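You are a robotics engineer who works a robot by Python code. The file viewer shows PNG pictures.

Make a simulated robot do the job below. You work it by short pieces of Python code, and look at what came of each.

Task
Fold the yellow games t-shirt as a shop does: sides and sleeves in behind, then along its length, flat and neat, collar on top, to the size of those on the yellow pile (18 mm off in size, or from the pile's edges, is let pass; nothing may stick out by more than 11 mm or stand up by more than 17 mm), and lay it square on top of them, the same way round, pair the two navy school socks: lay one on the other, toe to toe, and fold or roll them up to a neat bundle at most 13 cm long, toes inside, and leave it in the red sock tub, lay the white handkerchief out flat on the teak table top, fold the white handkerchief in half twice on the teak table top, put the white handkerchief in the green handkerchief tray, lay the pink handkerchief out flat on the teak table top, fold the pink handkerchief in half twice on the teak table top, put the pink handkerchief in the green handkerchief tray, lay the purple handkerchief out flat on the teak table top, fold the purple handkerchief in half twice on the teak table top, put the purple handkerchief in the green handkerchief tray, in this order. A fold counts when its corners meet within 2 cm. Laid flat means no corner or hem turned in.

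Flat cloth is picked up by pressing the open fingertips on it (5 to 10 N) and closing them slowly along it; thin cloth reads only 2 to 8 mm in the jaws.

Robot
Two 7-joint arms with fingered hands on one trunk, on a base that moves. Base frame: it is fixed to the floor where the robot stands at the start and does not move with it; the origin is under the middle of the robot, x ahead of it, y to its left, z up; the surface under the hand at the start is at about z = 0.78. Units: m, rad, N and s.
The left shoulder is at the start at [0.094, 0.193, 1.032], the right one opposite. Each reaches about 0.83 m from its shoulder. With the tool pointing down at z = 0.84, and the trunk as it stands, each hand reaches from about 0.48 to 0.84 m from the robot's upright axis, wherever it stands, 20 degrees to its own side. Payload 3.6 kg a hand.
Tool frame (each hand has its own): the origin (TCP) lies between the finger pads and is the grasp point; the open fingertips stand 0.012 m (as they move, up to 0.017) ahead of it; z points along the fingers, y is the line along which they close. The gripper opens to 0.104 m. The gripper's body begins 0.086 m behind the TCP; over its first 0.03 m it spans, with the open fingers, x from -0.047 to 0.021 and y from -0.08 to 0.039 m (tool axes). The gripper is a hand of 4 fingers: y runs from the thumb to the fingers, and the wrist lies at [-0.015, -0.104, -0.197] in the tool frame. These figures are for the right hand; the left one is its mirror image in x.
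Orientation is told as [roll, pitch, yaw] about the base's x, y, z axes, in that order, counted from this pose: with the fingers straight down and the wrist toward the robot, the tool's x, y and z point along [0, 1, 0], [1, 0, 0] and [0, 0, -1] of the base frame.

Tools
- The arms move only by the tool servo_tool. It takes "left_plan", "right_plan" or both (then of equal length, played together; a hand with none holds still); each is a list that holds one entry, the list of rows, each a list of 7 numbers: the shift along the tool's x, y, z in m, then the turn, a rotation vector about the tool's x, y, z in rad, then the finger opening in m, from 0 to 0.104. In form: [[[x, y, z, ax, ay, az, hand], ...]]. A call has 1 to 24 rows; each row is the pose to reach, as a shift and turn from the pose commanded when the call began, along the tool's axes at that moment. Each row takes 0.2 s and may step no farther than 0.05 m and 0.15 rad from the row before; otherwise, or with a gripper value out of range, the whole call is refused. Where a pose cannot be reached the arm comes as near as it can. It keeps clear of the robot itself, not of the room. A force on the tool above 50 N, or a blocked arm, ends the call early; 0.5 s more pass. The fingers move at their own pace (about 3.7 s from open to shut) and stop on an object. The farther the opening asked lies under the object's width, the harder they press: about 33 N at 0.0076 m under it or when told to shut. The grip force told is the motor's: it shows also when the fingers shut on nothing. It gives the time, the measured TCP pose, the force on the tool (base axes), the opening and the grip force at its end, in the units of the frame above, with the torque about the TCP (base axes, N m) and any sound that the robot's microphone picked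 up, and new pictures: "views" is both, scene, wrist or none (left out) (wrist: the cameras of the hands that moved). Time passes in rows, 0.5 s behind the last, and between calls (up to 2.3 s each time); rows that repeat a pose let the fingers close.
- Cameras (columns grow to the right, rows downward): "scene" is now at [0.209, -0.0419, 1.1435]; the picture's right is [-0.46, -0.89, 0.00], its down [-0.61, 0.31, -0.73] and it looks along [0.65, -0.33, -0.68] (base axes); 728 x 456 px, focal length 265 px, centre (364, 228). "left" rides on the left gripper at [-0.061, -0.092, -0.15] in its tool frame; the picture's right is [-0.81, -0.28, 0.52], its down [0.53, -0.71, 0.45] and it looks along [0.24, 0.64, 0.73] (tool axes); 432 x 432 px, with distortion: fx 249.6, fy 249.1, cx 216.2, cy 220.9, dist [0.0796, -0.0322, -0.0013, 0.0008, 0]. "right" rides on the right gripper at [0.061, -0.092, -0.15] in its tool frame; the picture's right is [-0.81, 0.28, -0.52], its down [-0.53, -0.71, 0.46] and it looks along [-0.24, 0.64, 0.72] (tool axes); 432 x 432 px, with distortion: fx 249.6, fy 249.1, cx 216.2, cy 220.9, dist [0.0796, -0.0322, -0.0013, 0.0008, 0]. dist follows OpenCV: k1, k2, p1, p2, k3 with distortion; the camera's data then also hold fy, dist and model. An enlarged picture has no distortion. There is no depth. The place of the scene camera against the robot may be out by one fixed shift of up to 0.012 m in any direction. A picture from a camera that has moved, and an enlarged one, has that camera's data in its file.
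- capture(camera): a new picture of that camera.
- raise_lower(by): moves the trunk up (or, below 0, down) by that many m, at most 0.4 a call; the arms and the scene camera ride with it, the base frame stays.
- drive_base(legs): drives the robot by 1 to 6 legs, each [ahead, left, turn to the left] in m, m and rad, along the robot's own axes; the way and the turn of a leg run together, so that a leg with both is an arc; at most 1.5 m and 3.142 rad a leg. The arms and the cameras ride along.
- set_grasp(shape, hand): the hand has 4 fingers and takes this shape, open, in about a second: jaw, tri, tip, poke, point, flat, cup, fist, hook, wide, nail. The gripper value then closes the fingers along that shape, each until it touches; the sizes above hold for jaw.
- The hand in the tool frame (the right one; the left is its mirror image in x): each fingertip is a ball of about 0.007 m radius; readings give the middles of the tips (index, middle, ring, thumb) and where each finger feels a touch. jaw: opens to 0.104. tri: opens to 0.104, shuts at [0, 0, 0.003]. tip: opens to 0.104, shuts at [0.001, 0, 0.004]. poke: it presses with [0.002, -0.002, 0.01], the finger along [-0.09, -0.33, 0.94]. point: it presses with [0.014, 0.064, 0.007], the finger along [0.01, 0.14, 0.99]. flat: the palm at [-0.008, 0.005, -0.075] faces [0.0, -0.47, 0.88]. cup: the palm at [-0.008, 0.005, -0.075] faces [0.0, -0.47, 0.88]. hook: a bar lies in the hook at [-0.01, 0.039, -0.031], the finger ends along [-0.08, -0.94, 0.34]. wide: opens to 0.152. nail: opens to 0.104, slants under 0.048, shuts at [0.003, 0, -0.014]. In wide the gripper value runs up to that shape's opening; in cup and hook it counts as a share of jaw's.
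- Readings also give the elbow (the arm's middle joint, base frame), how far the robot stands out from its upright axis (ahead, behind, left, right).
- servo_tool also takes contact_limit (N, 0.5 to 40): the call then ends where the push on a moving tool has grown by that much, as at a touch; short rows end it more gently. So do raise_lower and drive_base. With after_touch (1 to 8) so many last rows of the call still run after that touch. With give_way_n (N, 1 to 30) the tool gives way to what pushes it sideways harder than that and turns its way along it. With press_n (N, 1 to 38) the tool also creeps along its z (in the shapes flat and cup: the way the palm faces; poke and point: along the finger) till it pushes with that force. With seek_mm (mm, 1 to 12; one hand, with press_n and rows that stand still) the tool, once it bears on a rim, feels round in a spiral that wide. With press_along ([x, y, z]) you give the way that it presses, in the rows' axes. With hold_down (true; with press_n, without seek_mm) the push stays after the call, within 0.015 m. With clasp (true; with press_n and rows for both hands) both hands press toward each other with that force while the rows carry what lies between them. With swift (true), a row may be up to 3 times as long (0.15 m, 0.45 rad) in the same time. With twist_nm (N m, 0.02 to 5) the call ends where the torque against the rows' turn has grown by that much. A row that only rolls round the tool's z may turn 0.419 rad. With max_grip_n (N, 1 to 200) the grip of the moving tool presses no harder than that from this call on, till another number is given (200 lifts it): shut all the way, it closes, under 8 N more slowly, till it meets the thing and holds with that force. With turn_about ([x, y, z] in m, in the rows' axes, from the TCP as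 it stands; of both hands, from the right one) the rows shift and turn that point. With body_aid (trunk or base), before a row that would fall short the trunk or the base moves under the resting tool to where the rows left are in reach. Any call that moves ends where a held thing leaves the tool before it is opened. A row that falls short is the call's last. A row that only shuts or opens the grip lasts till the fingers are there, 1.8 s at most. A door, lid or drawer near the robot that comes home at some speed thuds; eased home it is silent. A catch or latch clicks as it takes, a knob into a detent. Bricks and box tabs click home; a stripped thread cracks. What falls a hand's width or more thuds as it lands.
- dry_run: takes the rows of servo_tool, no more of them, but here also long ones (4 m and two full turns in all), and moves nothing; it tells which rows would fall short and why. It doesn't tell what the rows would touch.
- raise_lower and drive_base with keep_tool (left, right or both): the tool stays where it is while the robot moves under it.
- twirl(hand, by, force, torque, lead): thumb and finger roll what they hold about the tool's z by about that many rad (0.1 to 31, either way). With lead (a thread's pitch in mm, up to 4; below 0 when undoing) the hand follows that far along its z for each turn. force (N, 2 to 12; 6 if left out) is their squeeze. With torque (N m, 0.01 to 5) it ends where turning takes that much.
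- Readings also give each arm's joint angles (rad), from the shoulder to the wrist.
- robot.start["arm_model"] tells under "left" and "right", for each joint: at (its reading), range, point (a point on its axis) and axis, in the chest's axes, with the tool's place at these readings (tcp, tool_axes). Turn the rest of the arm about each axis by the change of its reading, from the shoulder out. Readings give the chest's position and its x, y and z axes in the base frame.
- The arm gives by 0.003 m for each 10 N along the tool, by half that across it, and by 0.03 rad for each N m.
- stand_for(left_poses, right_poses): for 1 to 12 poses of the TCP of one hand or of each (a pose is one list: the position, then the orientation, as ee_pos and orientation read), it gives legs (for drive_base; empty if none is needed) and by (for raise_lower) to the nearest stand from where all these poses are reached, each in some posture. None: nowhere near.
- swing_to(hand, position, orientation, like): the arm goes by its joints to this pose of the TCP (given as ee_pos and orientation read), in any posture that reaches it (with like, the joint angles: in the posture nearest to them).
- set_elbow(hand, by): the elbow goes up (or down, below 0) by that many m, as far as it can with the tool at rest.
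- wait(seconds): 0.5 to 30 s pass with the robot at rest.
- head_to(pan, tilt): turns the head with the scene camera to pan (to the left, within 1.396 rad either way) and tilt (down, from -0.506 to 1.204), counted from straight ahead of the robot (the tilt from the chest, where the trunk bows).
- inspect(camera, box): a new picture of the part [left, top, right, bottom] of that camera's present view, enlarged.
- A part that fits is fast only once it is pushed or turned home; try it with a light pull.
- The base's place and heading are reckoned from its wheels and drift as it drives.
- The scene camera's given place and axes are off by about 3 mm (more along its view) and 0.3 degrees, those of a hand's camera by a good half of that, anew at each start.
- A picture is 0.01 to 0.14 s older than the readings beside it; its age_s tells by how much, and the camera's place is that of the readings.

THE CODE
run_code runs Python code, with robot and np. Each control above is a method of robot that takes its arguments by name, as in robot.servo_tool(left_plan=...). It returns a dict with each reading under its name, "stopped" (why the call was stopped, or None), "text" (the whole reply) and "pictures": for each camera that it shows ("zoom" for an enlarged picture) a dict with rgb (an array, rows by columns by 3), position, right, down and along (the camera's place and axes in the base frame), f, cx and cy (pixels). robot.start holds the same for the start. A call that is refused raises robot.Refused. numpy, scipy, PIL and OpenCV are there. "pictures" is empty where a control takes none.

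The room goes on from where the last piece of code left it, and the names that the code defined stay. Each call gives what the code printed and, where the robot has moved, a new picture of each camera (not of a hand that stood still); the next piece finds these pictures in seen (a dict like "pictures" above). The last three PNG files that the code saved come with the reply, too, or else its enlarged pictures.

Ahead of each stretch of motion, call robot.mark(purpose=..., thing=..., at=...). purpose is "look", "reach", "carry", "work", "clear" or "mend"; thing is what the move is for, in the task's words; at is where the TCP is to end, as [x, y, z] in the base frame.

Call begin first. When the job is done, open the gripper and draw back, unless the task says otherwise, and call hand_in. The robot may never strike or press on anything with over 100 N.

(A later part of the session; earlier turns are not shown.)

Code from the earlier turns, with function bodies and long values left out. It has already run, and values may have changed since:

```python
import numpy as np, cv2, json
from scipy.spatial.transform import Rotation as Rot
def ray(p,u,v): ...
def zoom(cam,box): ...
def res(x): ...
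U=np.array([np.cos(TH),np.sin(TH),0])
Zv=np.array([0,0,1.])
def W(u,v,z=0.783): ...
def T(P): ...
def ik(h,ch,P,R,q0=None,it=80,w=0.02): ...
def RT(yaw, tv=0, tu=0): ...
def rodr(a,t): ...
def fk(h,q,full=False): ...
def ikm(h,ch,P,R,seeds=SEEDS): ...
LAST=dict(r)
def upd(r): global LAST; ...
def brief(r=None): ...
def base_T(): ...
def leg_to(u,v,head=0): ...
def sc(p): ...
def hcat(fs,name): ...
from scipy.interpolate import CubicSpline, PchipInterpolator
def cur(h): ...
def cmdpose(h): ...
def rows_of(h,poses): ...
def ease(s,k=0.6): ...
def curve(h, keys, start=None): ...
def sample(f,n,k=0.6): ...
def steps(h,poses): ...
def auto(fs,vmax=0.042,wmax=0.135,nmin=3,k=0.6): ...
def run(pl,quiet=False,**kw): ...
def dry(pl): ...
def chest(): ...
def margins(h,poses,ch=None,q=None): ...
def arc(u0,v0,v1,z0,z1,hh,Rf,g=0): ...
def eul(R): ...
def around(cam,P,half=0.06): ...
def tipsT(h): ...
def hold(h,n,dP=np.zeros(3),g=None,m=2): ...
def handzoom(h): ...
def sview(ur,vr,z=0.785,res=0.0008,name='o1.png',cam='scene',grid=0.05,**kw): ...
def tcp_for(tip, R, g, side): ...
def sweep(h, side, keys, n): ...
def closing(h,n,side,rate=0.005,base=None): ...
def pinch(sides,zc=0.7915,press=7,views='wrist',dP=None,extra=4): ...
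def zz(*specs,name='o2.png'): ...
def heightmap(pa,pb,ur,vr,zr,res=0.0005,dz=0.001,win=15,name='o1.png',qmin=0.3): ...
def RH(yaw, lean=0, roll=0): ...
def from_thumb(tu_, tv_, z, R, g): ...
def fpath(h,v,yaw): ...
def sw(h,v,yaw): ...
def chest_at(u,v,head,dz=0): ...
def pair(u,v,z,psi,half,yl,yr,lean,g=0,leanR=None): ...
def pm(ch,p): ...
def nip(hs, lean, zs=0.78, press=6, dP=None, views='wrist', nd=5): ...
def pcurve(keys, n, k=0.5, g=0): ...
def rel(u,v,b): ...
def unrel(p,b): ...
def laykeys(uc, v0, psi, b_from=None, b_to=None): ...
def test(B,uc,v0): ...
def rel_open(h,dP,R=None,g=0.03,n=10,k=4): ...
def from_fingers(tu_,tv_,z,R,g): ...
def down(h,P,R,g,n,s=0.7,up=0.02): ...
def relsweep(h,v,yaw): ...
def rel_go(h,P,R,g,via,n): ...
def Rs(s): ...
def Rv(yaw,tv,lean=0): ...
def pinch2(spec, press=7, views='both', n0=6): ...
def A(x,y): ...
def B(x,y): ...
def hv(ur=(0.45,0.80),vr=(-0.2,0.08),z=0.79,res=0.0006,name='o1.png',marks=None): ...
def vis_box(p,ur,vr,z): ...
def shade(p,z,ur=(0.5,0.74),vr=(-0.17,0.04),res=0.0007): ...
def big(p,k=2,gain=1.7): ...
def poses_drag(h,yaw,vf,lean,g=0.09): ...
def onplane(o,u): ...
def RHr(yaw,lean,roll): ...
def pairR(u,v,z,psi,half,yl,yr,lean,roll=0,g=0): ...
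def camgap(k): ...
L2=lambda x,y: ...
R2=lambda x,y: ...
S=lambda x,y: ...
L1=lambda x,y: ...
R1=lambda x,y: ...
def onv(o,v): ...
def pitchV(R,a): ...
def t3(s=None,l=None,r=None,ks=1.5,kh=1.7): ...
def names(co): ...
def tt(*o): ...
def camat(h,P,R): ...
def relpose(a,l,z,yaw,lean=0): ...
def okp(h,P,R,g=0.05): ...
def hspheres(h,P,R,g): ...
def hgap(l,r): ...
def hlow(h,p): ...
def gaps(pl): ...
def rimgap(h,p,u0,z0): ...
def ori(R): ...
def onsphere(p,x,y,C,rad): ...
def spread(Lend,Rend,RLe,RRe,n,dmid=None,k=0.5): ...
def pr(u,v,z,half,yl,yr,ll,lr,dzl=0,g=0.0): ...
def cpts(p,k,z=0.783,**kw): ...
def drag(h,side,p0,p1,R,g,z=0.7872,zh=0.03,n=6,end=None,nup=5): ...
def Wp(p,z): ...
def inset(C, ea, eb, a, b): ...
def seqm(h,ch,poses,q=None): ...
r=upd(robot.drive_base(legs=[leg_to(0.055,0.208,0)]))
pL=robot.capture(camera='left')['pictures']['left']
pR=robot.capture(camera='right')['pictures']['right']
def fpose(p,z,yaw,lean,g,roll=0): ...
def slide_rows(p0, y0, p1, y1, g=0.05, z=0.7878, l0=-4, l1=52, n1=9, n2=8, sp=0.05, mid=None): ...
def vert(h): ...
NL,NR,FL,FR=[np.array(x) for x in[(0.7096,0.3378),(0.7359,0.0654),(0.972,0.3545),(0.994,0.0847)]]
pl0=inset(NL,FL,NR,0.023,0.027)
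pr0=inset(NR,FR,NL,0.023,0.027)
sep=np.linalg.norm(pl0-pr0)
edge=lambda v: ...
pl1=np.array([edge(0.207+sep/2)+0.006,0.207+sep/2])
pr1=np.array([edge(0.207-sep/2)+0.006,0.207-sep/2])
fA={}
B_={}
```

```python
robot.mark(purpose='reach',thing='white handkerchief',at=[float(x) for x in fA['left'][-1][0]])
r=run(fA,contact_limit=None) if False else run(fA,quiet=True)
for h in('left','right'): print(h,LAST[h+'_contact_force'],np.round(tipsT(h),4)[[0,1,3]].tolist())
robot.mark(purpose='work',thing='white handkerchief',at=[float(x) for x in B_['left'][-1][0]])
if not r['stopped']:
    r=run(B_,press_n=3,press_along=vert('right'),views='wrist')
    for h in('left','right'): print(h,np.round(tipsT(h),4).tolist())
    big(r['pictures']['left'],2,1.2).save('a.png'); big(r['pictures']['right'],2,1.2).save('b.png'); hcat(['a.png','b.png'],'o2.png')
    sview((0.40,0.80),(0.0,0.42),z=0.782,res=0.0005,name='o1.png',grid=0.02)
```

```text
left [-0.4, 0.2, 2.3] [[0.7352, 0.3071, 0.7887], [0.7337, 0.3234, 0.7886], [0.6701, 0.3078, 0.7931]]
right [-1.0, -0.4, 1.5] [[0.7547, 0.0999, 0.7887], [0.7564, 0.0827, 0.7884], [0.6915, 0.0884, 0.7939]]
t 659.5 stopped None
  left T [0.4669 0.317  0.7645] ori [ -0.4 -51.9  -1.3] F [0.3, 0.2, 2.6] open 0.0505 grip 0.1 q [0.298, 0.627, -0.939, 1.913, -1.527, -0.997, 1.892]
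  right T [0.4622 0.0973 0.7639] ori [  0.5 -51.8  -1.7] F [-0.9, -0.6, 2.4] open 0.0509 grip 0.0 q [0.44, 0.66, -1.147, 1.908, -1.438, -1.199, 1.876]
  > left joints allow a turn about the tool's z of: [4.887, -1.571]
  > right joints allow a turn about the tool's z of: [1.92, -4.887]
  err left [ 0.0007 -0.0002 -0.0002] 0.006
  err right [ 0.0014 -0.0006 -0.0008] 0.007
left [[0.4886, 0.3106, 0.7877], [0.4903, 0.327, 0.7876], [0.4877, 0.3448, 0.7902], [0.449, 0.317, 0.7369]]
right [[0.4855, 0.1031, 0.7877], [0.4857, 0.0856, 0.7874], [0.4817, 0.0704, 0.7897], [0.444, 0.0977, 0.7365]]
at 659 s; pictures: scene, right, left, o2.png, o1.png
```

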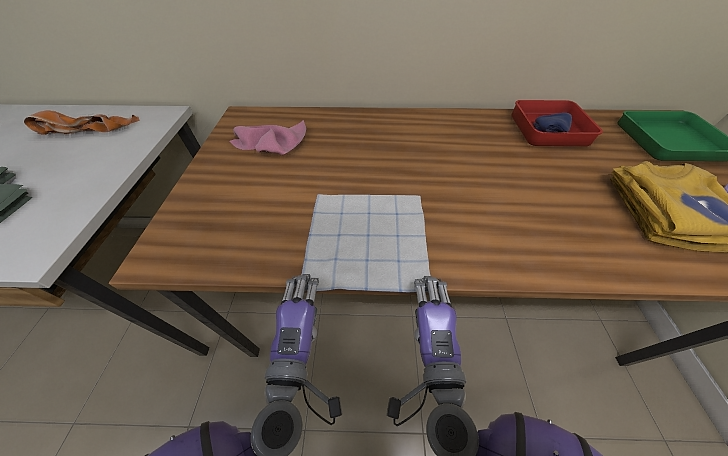

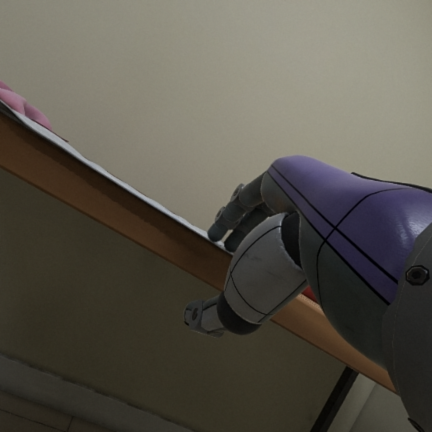

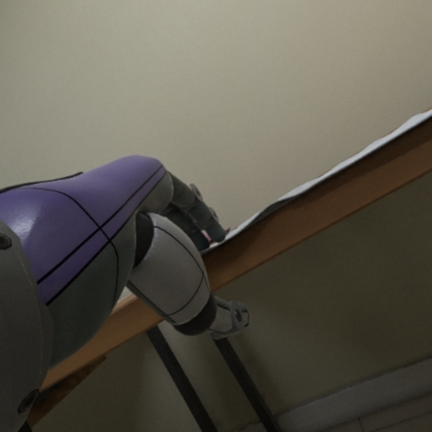

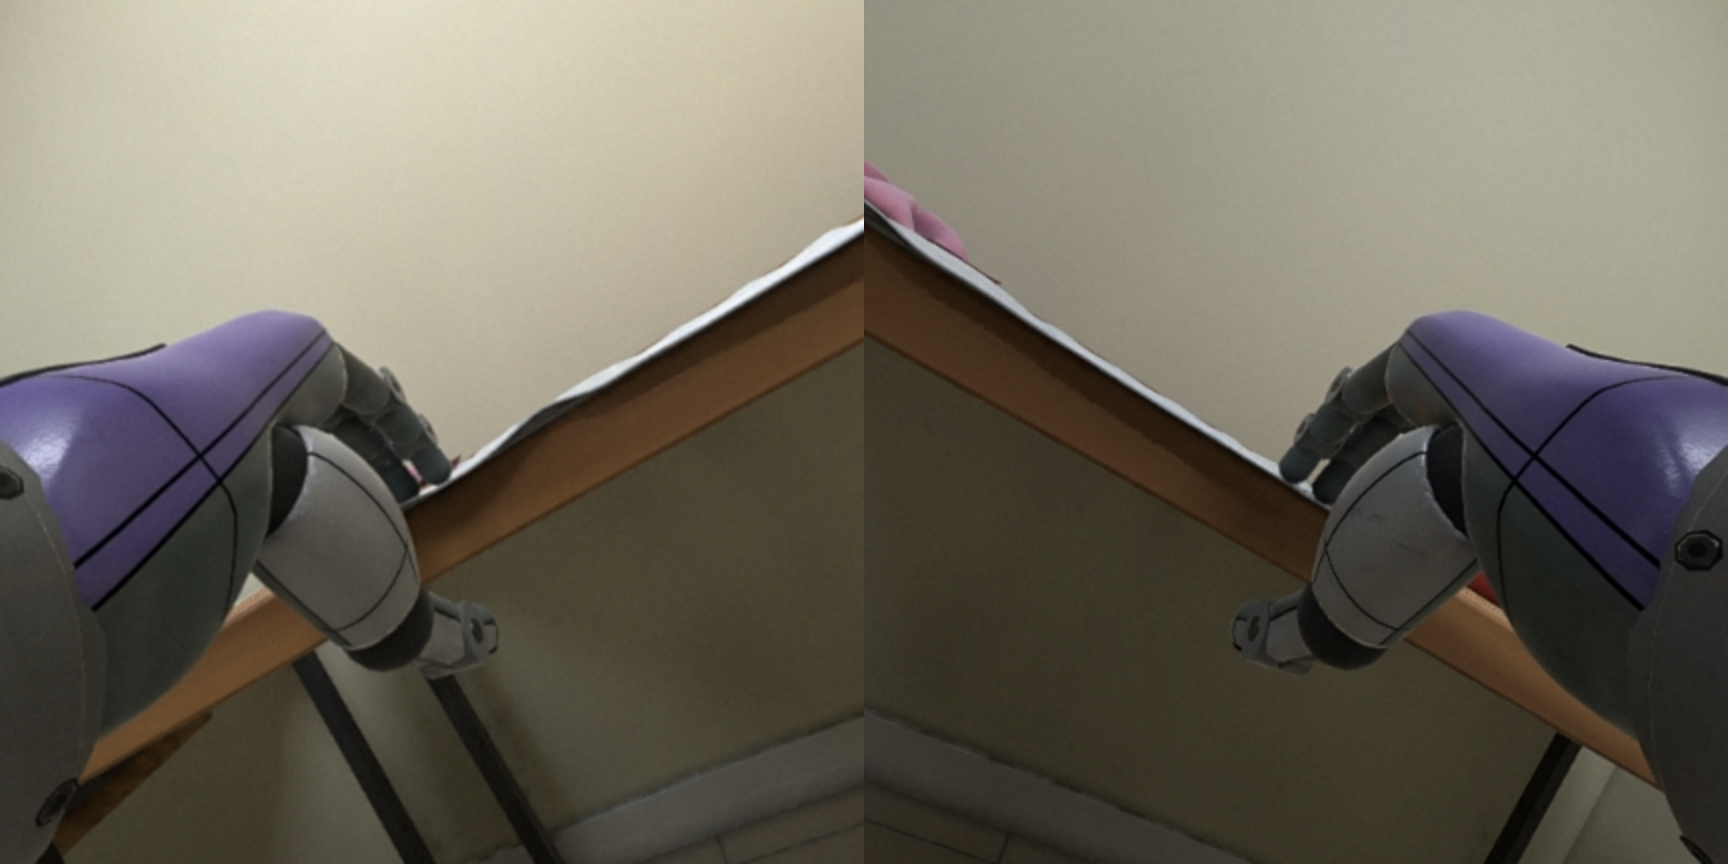

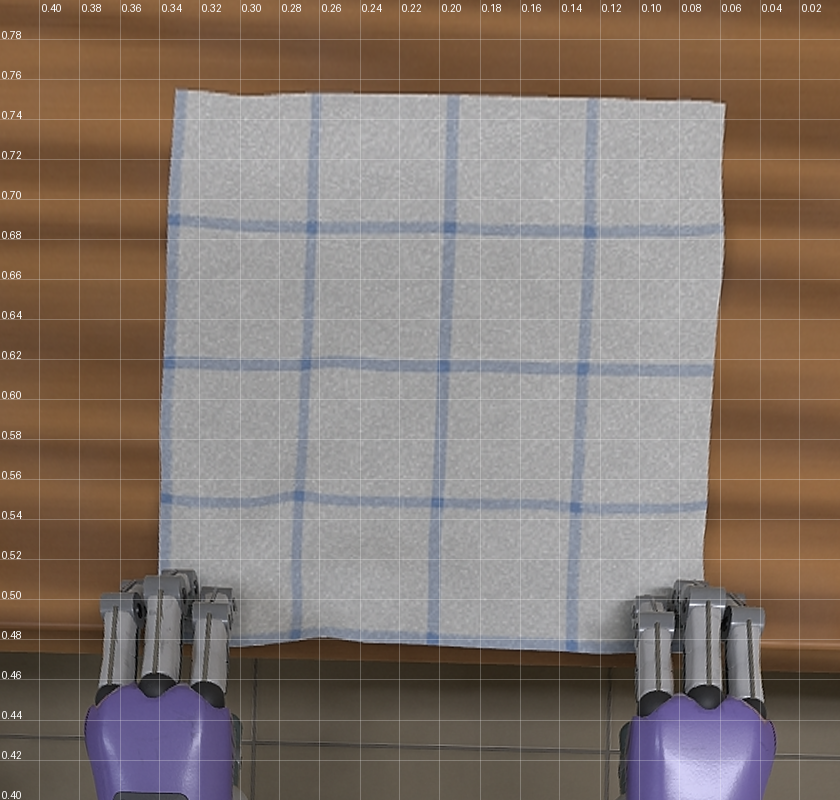

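```python
def clamp_rows(h,p_in,p_out,yaw,lean=52,g0=0.05,z=0.7876,gend=0.002,pre=None,extra=3):
    rows=list(pre or []); n=int(np.ceil((g0-gend)/0.0055))
    for i in range(1,n+extra+1):
        g=max(g0-0.0055*i,gend); k=min(1,i/(n-1.5)); p=np.array(p_in)+(np.array(p_out)-np.array(p_in))*k
        P,R,_=fpose(p,z,yaw,lean,g); rows.append((P,R,g if g>0.0125 else 0.0))
    return rows
pl={}
for h,p1 in(('left',pl1),('right',pr1)):
    pin=p1+[0.0115,0]; pout=p1+[-0.006,0]
    pre=[fpose(p1+[0.002,0],0.7935,-1.4,52,0.05),fpose(pin,0.7935,-1.4,52,0.05),fpose(pin,0.7895,-1.4,52,0.05),fpose(pin,0.7868,-1.4,52,0.05)]
    pl[h]=clamp_rows(h,pin,pout,-1.4,z=0.7868,pre=pre)
robot.mark(purpose='reach',thing='white handkerchief',at=[float(x) for x in pl['left'][-1][0]])
r=run(pl,views='wrist')
for h in('left','right'): print(h,np.round(tipsT(h),4).tolist())
big(r['pictures']['left'],2,1.4).save('a.png'); big(r['pictures']['right'],2,1.4).save('b.png'); hcat(['a.png','b.png'],'o2.png')
sview((0.40,0.80),(0.0,0.42),z=0.782,res=0.0005,name='o1.png',grid=0.02)
```

```text
t 663.2 stopped None
  left T [0.4745 0.3166 0.7854] ori [ -0.2 -52.3  -1.4] F [0.6, -0.4, 8.0] open 0.0 grip 4.9 q [0.316, 0.644, -0.932, 1.977, -1.47, -0.995, 1.824]
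  right T [0.4686 0.0969 0.7858] ori [ -0.2 -52.2  -1.2] F [-3.2, -0.5, 7.7] open 0.0 grip 4.9 q [0.457, 0.681, -1.14, 1.979, -1.393, -1.203, 1.806]
  > left_touch: [-, -, -, [0.0016, -0.0038, 0.0097]]
  > right_touch: [-, -, [-0.0315, -0.0015, 0.0075], [0.0003, -0.0046, 0.0094]]
  > left joints allow a turn about the tool's z of: [4.887, -1.571]
  > right joints allow a turn about the tool's z of: [1.92, -4.887]
  err left [-0.0005 -0.0003  0.0027] 0.007
  err right [-0.0009 -0.0006  0.0031] 0.004
left [[0.4833, 0.3103, 0.7894], [0.483, 0.3275, 0.7877], [0.4775, 0.3448, 0.7865], [0.4729, 0.3185, 0.7771]]
right [[0.4762, 0.1035, 0.7865], [0.4762, 0.0862, 0.7872], [0.4695, 0.0688, 0.7858], [0.4673, 0.0969, 0.7767]]
at 663 s; pictures: scene, right, left, o2.png, o1.png
```

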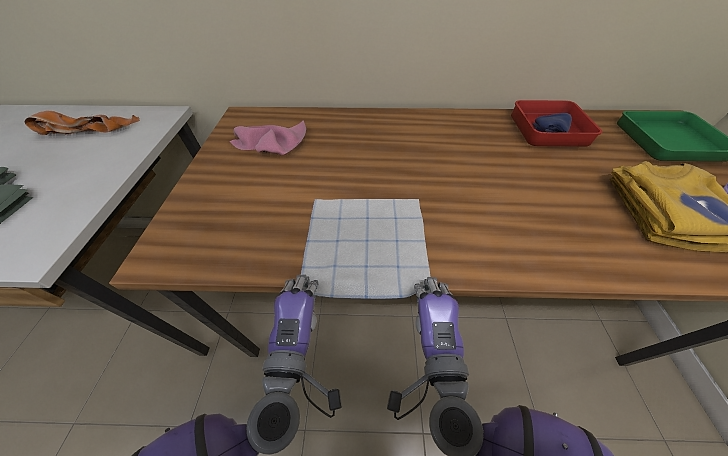

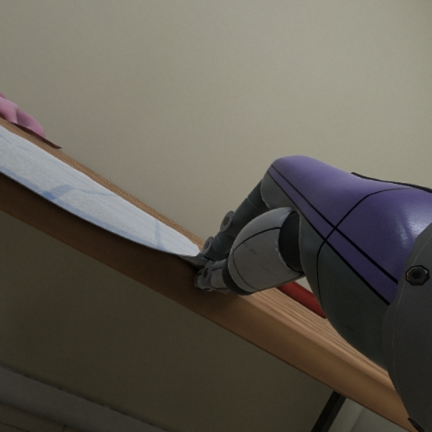

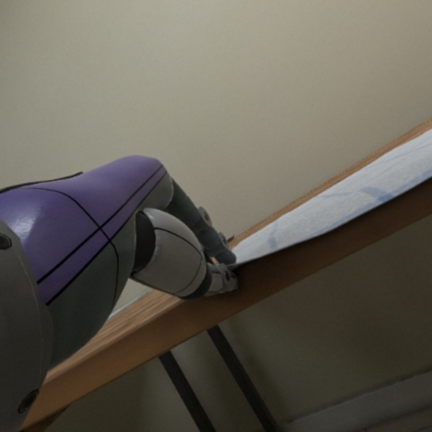

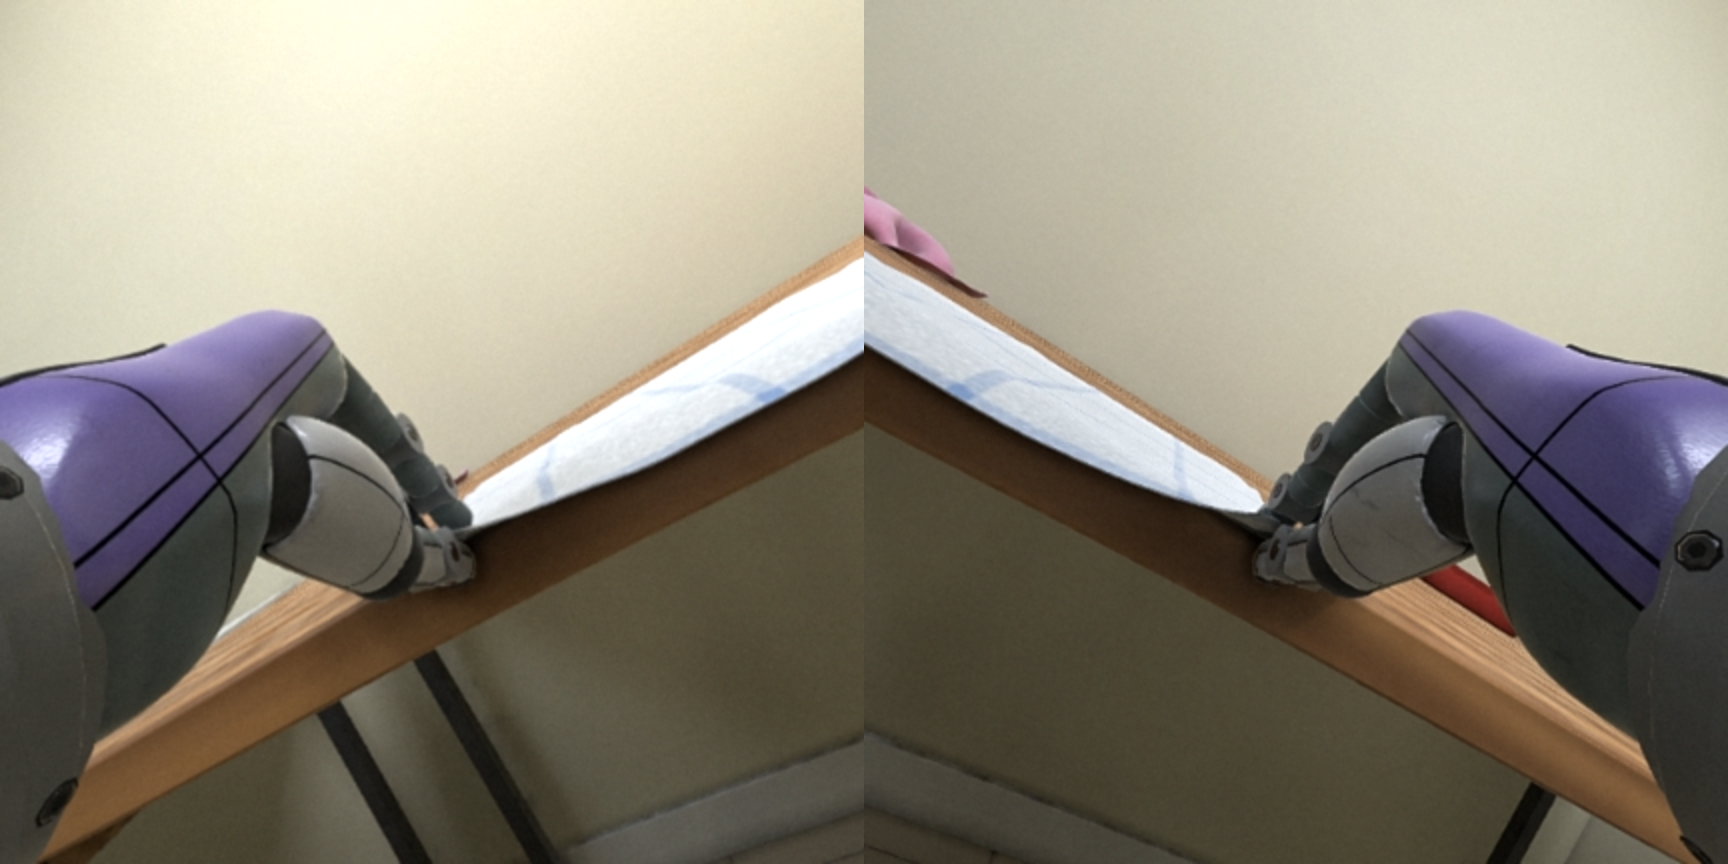

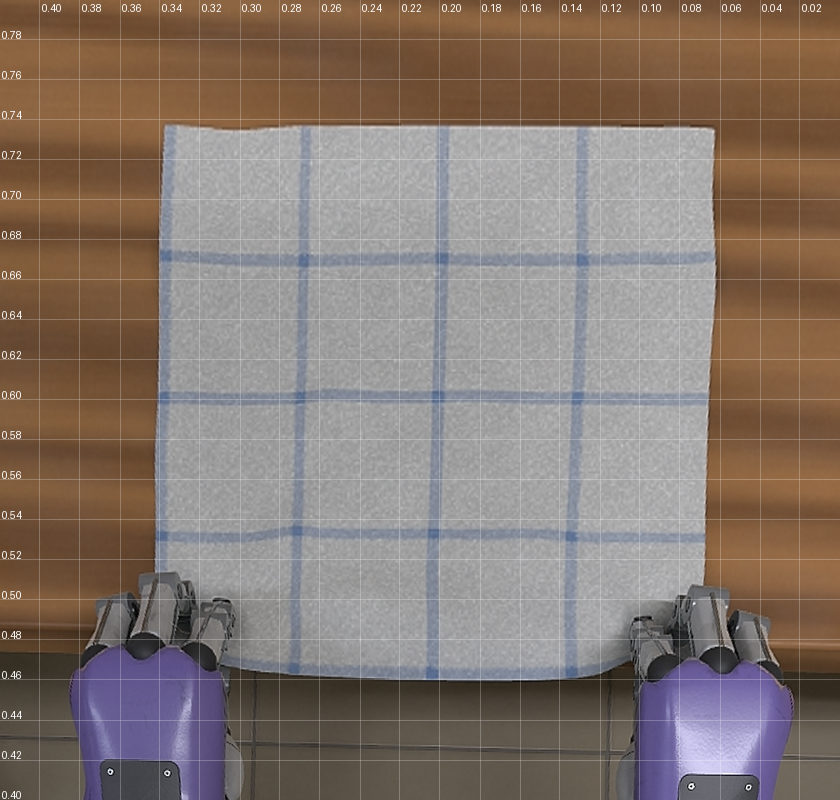

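```python
def foldkeys(h,uend,vend,yaw=-1.4,peak=0.092,lend=-26,zend=0.797):
    P,R=cur(h); u0,v0,z0=T(P); L=uend-u0
    K=[(0.12,0.025,0.035,44),(0.3,0.22,0.078,20),(0.5,0.5,peak,-4),(0.75,0.82,0.06,-20),(1,1.0,zend-0.782,lend)]
    return [(s,W(u0+L*a,v0+(vend-v0)*a,0.782+z),RH(yaw,l),0.0) for s,a,z,l in K]
F1={h:curve(h,foldkeys(h,0.716,v)) for h,v in(('left',0.312),('right',0.0905))}
pl={h:[F1[h](s) for s in (0.04,0.09,0.145,0.20,0.26,0.32,0.38,0.44,0.50)] for h in F1}
print([steps(h,pl[h]) for h in pl],[margins(h,pl[h]) for h in pl])
robot.mark(purpose='work',thing='white handkerchief',at=[float(x) for x in F1['left'](1)[0]])
r=run(pl,views='wrist')
big(r['pictures']['left'],2,1.2).save('a.png'); big(r['pictures']['right'],2,1.2).save('b.png'); hcat(['a.png','b.png'],'o2.png')
```

```text
[(np.float64(0.02383763409572885), np.float64(0.1396263401595463)), (np.float64(0.024216957403781447), np.float64(0.1396263401595463))] [[0.46, 0.37, 0.27, 0.19, 0.17, 0.21, 0.3, 0.42, 0.44], [0.46, 0.37, 0.27, 0.19, 0.16, 0.2, 0.29, 0.37, 0.39]]
t 665.7 stopped None
  left T [0.5956 0.3144 0.8721] ori [ 0.1  4.3 -1.3] F [-0.9, -2.2, 0.4] open 0.0 grip 21.6 q [1.11, 0.435, -0.649, 1.906, 0.389, -1.665, 0.702]
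  right T [0.5922 0.0942 0.872 ] ori [ 0.   4.4 -1.3] F [-0.4, 0.7, -0.1] open 0.0 grip 21.5 q [1.154, 0.492, -0.73, 1.922, 0.426, -1.66, 0.817]
  > left joints allow a turn about the tool's z of: [2.793, -0.698]
  > right joints allow a turn about the tool's z of: [2.269, -3.491]
  err left [ 0.0004  0.0001 -0.0019] 0.006
  err right [-0.0001  0.0005 -0.002 ] 0.007
at 666 s; pictures: scene, right, left, o2.png
```

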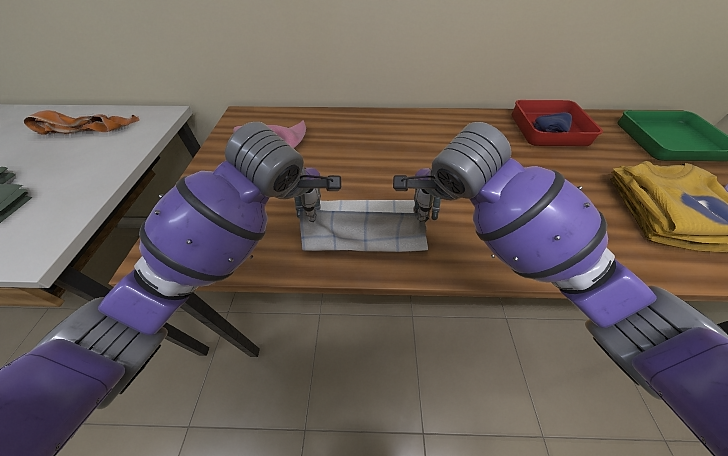

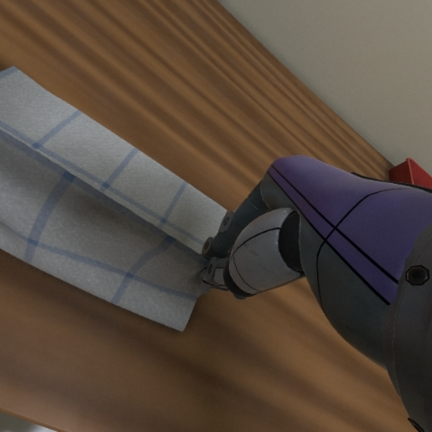

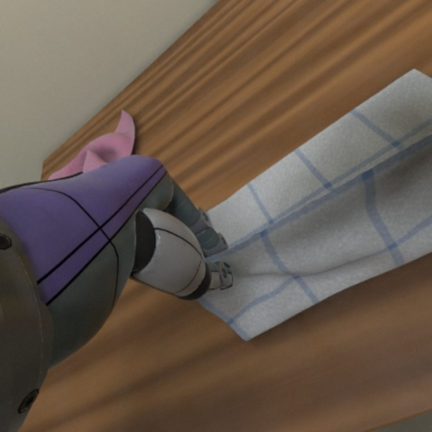

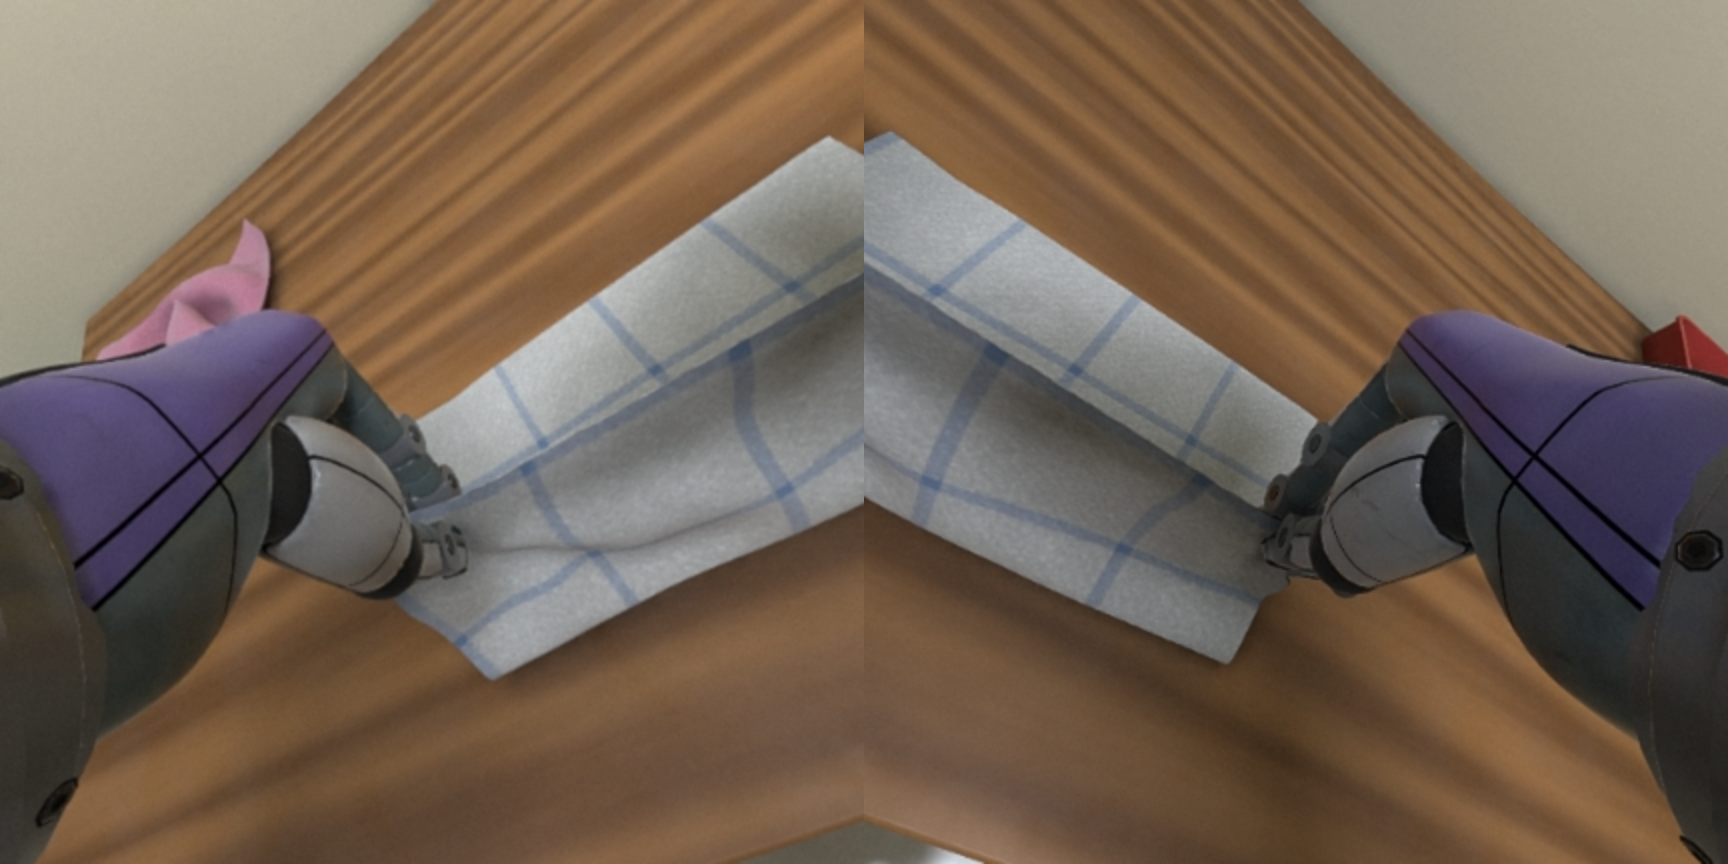

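```python
pL,pR=r['pictures']['left'],r['pictures']['right']
cpts(pL,2,0.782,FR=(829,137)); cpts(pR,2,0.782,FL=(27,132))
print(tt((pL,741/2,344/2),(pR,137/2,346/2)))
for p,h,(x,y) in((pL,'left',(524,464)),(pR,'right',(343,477))):
    o,d=ray(p,x/2,y/2) if isinstance(ray(p,x/2,y/2),tuple) else (np.array(p['position']),ray(p,x/2,y/2))
    for vv in ((0.272,) if h=='left' else (0.136,)):
        t=(vv-T(o)[1])/T(d)[1]; print(h,np.round(T(o+t*d),4))
sview((0.48,0.80),(0.0,0.42),z=0.782,res=0.0005,name='o1.png',grid=0.02)
```

```text
{'FR': [0.7219, 0.0672]}
{'FL': [0.729, 0.3401]}
(array([0.5938, 0.2026, 0.8841]), np.float64(0.0012))
left [0.5978 0.272  0.8828]
right [0.5822 0.136  0.9008]
at 667 s; pictures: o1.png
```

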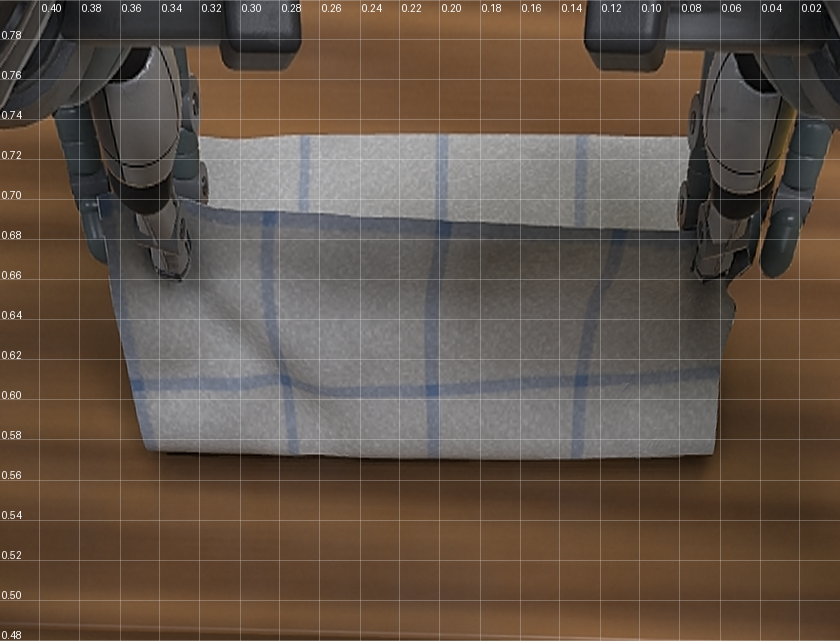

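```python
def release_rows(P,R,yaw,l0,g1=0.026,l1=-8,n=5,dz=0.0):
    th=P+R@np.array([0,-0.007,0.0035]); rows=[]
    for i in range(1,n+1):
        g=max(0.0126,g1*i/n); Rn=RH(yaw,l0+(l1-l0)*min(1,i/(n-1))); ge=g1*i/n
        rows.append((tcp_for(th+Zv*dz*i/n,Rn,ge,-1),Rn,g))
    return rows
pl={}
for h,ue,ve in(('left',0.709,0.3122),('right',0.714,0.0925)):
    P,R=cur(h); u0,v0,z0=T(P); Re=RH(-1.4,-26); Pe=W(ue,ve,0.799)
    f=curve(h,[(0.5,W(u0+(ue-u0)*0.66,ve,0.842),RH(-1.4,-20),0),(1,Pe,Re,0)])
    rows=sample(f,8,0.5)+release_rows(Pe,Re,-1.4,-26,g1=0.03,n=6)
    Pl,Rl,g=rows[-1]
    rows+=[(Pl+Zv*z+U*0.004,Rl,gg) for z,gg in((0.008,0.034),(0.028,0.04),(0.05,0.045),(0.06,0.05))]
    pl[h]=rows; print(margins(h,rows),[hlow(h,p) for p in rows[6:15]])
r=run(pl,views='wrist')
hv((0.54,0.78),(0.02,0.38),z=0.784,res=0.0006)
```

```text
[0.44, 0.54, 0.62, 0.65, 0.69, 0.66, 0.58, 0.45, 0.59, 0.65, 0.69, 0.73, 0.76, 0.75, 0.75, 0.76, 0.78, 0.79] [0.793, 0.785, 0.783, 0.783, 0.784, 0.785, 0.786, 0.785, 0.793]
[0.45, 0.55, 0.63, 0.66, 0.7, 0.66, 0.57, 0.36, 0.58, 0.64, 0.69, 0.73, 0.76, 0.75, 0.74, 0.76, 0.77, 0.78] [0.793, 0.785, 0.783, 0.783, 0.784, 0.785, 0.786, 0.785, 0.793]
t 670.8 stopped None
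  left T [0.7277 0.3132 0.8584] ori [-0.1  8.1 -1.3] F [0.0, -0.1, 0.0] open 0.0486 grip 0.0 q [1.433, 0.222, -0.677, 1.134, 0.459, -1.384, 0.466]
  right T [0.7326 0.0914 0.859 ] ori [ 0.   7.9 -1.6] F [-0.8, -0.3, -0.2] open 0.0481 grip 0.0 q [1.47, 0.253, -0.754, 1.112, 0.501, -1.361, 0.545]
  > left joints allow a turn about the tool's z of: [1.047, -1.047]
  > right joints allow a turn about the tool's z of: [1.047, -1.047]
  err left [ 0.0002  0.0014 -0.0009] 0.003
  err right [ 0.0002 -0.0008 -0.0003] 0.004
at 671 s; pictures: scene, right, left, o1.png
```

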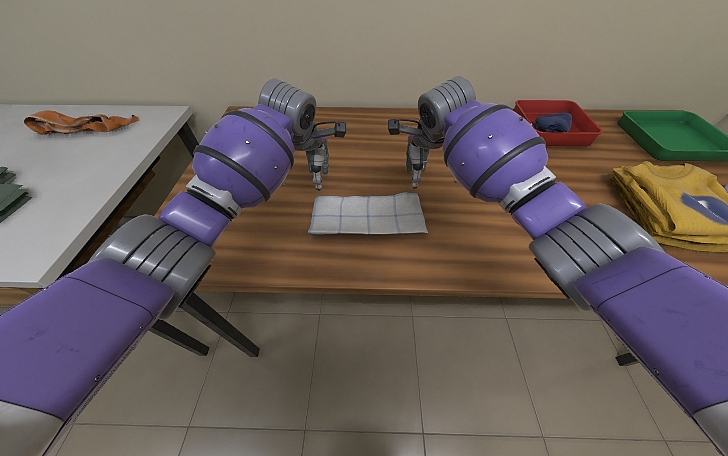

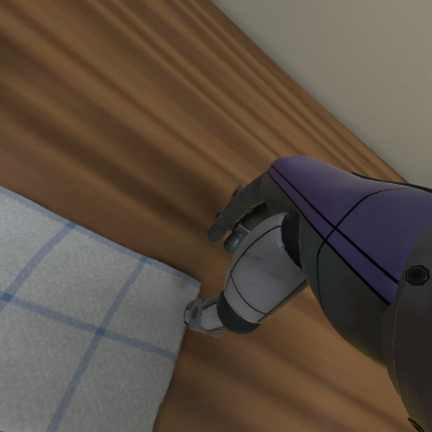

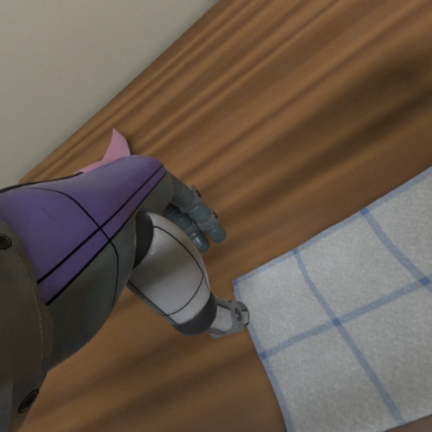

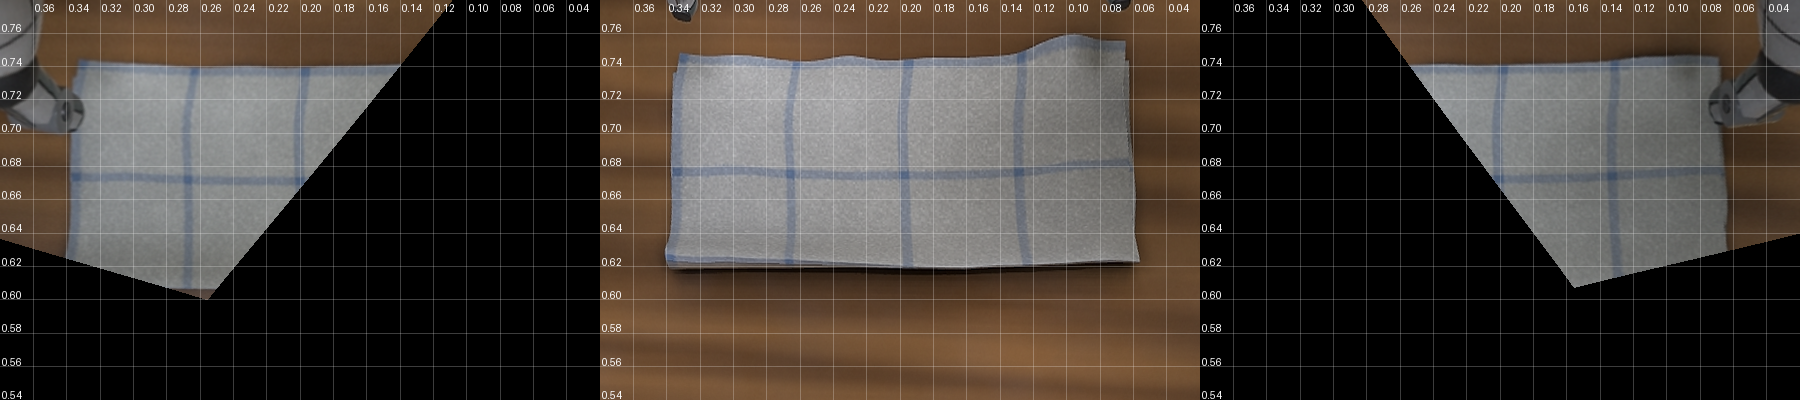

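```python
zs=sc(zoom('scene',[295,180,440,245])); big(zs,1,1.1).save('o1.png')
zl=zoom('left',[200,250,300,350]); zr=zoom('right',[140,250,240,350]); big(zl,1,1.3).save('a.png'); big(zr,1,1.3).save('b.png'); hcat(['a.png','b.png'],'o2.png'); print(zs['rgb'].shape,zl['rgb'].shape)
```

```text
(456, 728, 3) (432, 432, 3)
at 671 s; pictures: o1.png, o2.png
```

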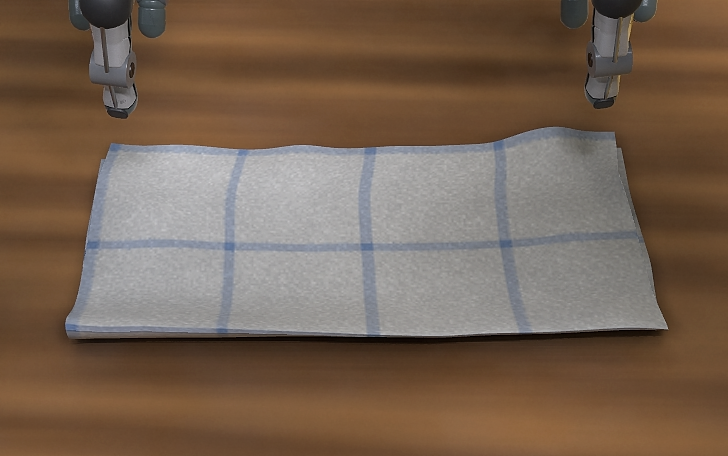

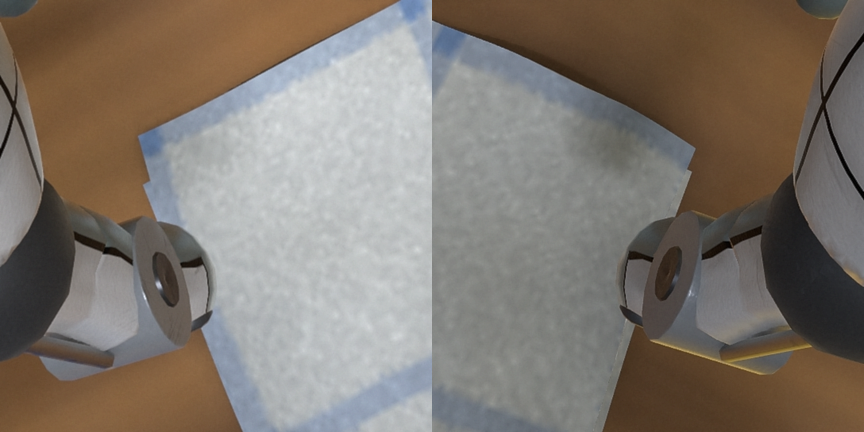

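```python
print('topL',tt((zs,110,144),(zl,138,135)),'lowL',tt((zs,101,160),(zl,143,184)))
print('topR',tt((zs,614,132),(zr,263,149)),'lowR',tt((zs,622,149),(zr,259,171)))
cpts(zs,1,0.795,cL=(67,325),cR=(667,329)); cpts(zs,1,0.785,cL=(67,338))
```

```text
topL (array([0.7425, 0.3311, 0.7888]), np.float64(0.0003)) lowL (array([0.7326, 0.3352, 0.7871]), np.float64(0.0001))
topR (array([0.742 , 0.0706, 0.7958]), np.float64(0.0022)) lowR (array([0.7409, 0.065 , 0.7843]), np.float64(0.0025))
{'cL': [0.6183, 0.3372], 'cR': [0.6146, 0.0602]}
{'cL': [0.6183, 0.3388]}
at 671 s; pictures: none, as the robot has not moved
```

```python
def turn_rows(p0,y0,v1,y1,ue,g=0.05,z=0.789,n1=14,n2=8,sp=0.045,l0=-4,l1=52):
    p0=np.array(p0); du=p0[0]-(ue+sp); dv=v1-p0[1]; out=[]
    for i in range(1,n1+1):
        k=ease(i/n1,0.25); a=k*np.pi/2
        out.append(fpose(p0+[-du*(0.8*np.sin(a)+0.2*k),dv*(0.6*(1-np.cos(a))+0.4*np.sin(np.pi*k/2)**2*1.0 if False else 0.5*(1-np.cos(a))+0.5*(3*k*k-2*k**3))],z,y0+(y1-y0)*k,l0,g))
    for i in range(1,n2+1):
        k=i/n2; out.append(fpose((ue+sp*(1-k)**1.5,v1),z,y1,l0+(l1-l0)*ease(k,0.2),g))
    return out
p0=np.array([0.678,0.100]); v1=0.20
a=fpose(p0,0.7895,89,-4,0.05)
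A_=auto({'right':curve('right',[(0.72,a[0]+Zv*0.028,RH(80,-4),0.05),(1,*a)])},wmax=0.145,k=0.25)['right']
Tn=turn_rows(p0,89,v1,-1.4,edge(v1)+0.006)
print(len(A_),margins('right',A_+Tn))
print([np.round(T(p[0]+p[1]@[0,-0.032,0.003]),3).tolist() for p in Tn[-12:]])
park=(W(0.60,0.50,0.94),RH(-15,0),0.05)
Lp=sample(curve('left',[(1,*park)]),len(A_),0.6); print(margins('left',Lp[::3]),steps('left',Lp))
dry({'right':A_[::4]+Tn[1::2]}); print(min(gaps({'left':Lp,'right':A_})),min(hgap(park,p) for p in Tn))
def stp(rows): return max(np.linalg.norm(b[0]-a[0]) for a,b in zip(rows,rows[1:])),max(np.linalg.norm(Rot.from_matrix(a[1].T@b[1]).as_rotvec()) for a,b in zip(rows,rows[1:]))
print(stp(A_[-1:]+Tn))
```

```text
16 [0.7, 0.74, 0.79, 0.83, 0.86, 0.89, 0.89, 0.87, 0.84, 0.79, 0.74, 0.72, 0.7, 0.69, 0.65, 0.59, 0.73, 0.8, 0.88, 0.94, 0.92, 0.79, 0.69, 0.6, 0.54, 0.5, 0.48, 0.48, 0.43, 0.36, 0.36, 0.37, 0.41, 0.43, 0.48, 0.56, 0.65, 0.71]
[[0.48, 0.164, 0.794], [0.473, 0.178, 0.794], [0.469, 0.191, 0.794], [0.467, 0.202, 0.794], [0.459, 0.202, 0.787], [0.452, 0.202, 0.78], [0.446, 0.202, 0.772], [0.443, 0.201, 0.763], [0.441, 0.201, 0.756], [0.441, 0.201, 0.749], [0.443, 0.201, 0.743], [0.446, 0.201, 0.739]]
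[0.65, 0.66, 0.7, 0.77, 0.68, 0.63] (np.float64(0.020088964894160715), np.float64(0.023179695357425232))
every row is in reach
right fingertips at the last pose, as now bent (base frame): [[0.524, 0.068, 0.789], [0.519, 0.051, 0.789], [0.511, 0.036, 0.792], [0.483, 0.074, 0.739]]
0.072 0.212
(np.float64(0.021227803991316244), np.float64(0.13514131908226407))
at 671 s; pictures: scene
```

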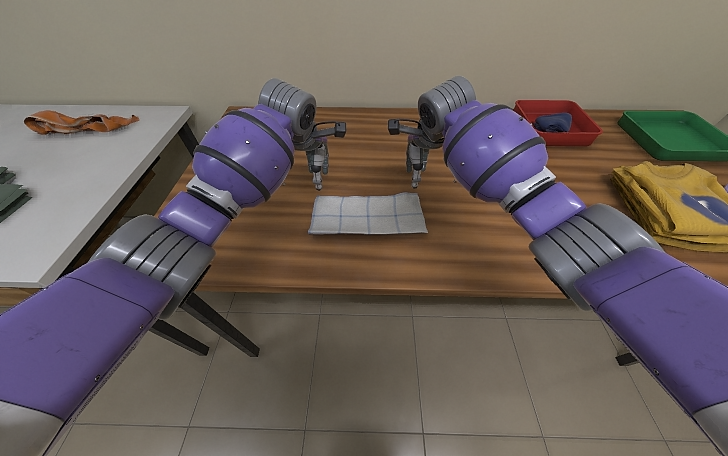

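```python
robot.mark(purpose='reach',thing='white handkerchief',at=[float(x) for x in A_[-1][0]])
r=run({'left':Lp,'right':A_},quiet=True); print(r['stopped'],LAST['right_contact_force'],np.round(tipsT('right'),4).tolist())
robot.mark(purpose='work',thing='white handkerchief',at=[float(x) for x in Tn[-1][0]])
if not r['stopped']:
    r=run({'right':Tn},press_n=4,press_along=vert('right'),views='wrist')
    print(np.round(tipsT('right'),4).tolist())
    big(r['pictures']['right'],2,1.3).save('o2.png')
    sview((0.40,0.80),(0.0,0.42),z=0.784,res=0.0005,name='o1.png',grid=0.02)
```

```text
None [-0.7, -0.4, -0.2] [[0.6714, 0.1008, 0.7896], [0.6884, 0.0995, 0.7898], [0.705, 0.0992, 0.7937], [0.6762, 0.0359, 0.7937]]
t 679.4 stopped None
  left T [0.5996 0.4991 0.941 ] ori [  0.2   0.3 -14.8] F [-0.2, -0.1, 0.0] open 0.049 grip 0.1 q [1.031, 0.895, -0.286, 1.883, 0.953, -1.424, 0.195]
  right T [0.4646 0.2002 0.764 ] ori [  0.  -52.4  -1.3] F [-0.7, -1.3, 2.4] open 0.0505 grip 0.1 q [0.471, 0.353, -1.189, 1.756, -1.492, -1.218, 1.723]
  > right joints allow a turn about the tool's z of: [1.047, -5.061]
  err right [ 0.0013 -0.0003 -0.0019] 0.008
[[0.4878, 0.205, 0.788], [0.4872, 0.189, 0.7875], [0.4828, 0.1724, 0.7887], [0.4481, 0.2009, 0.7357]]
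at 680 s; pictures: scene, right, left, o2.png, o1.png
```

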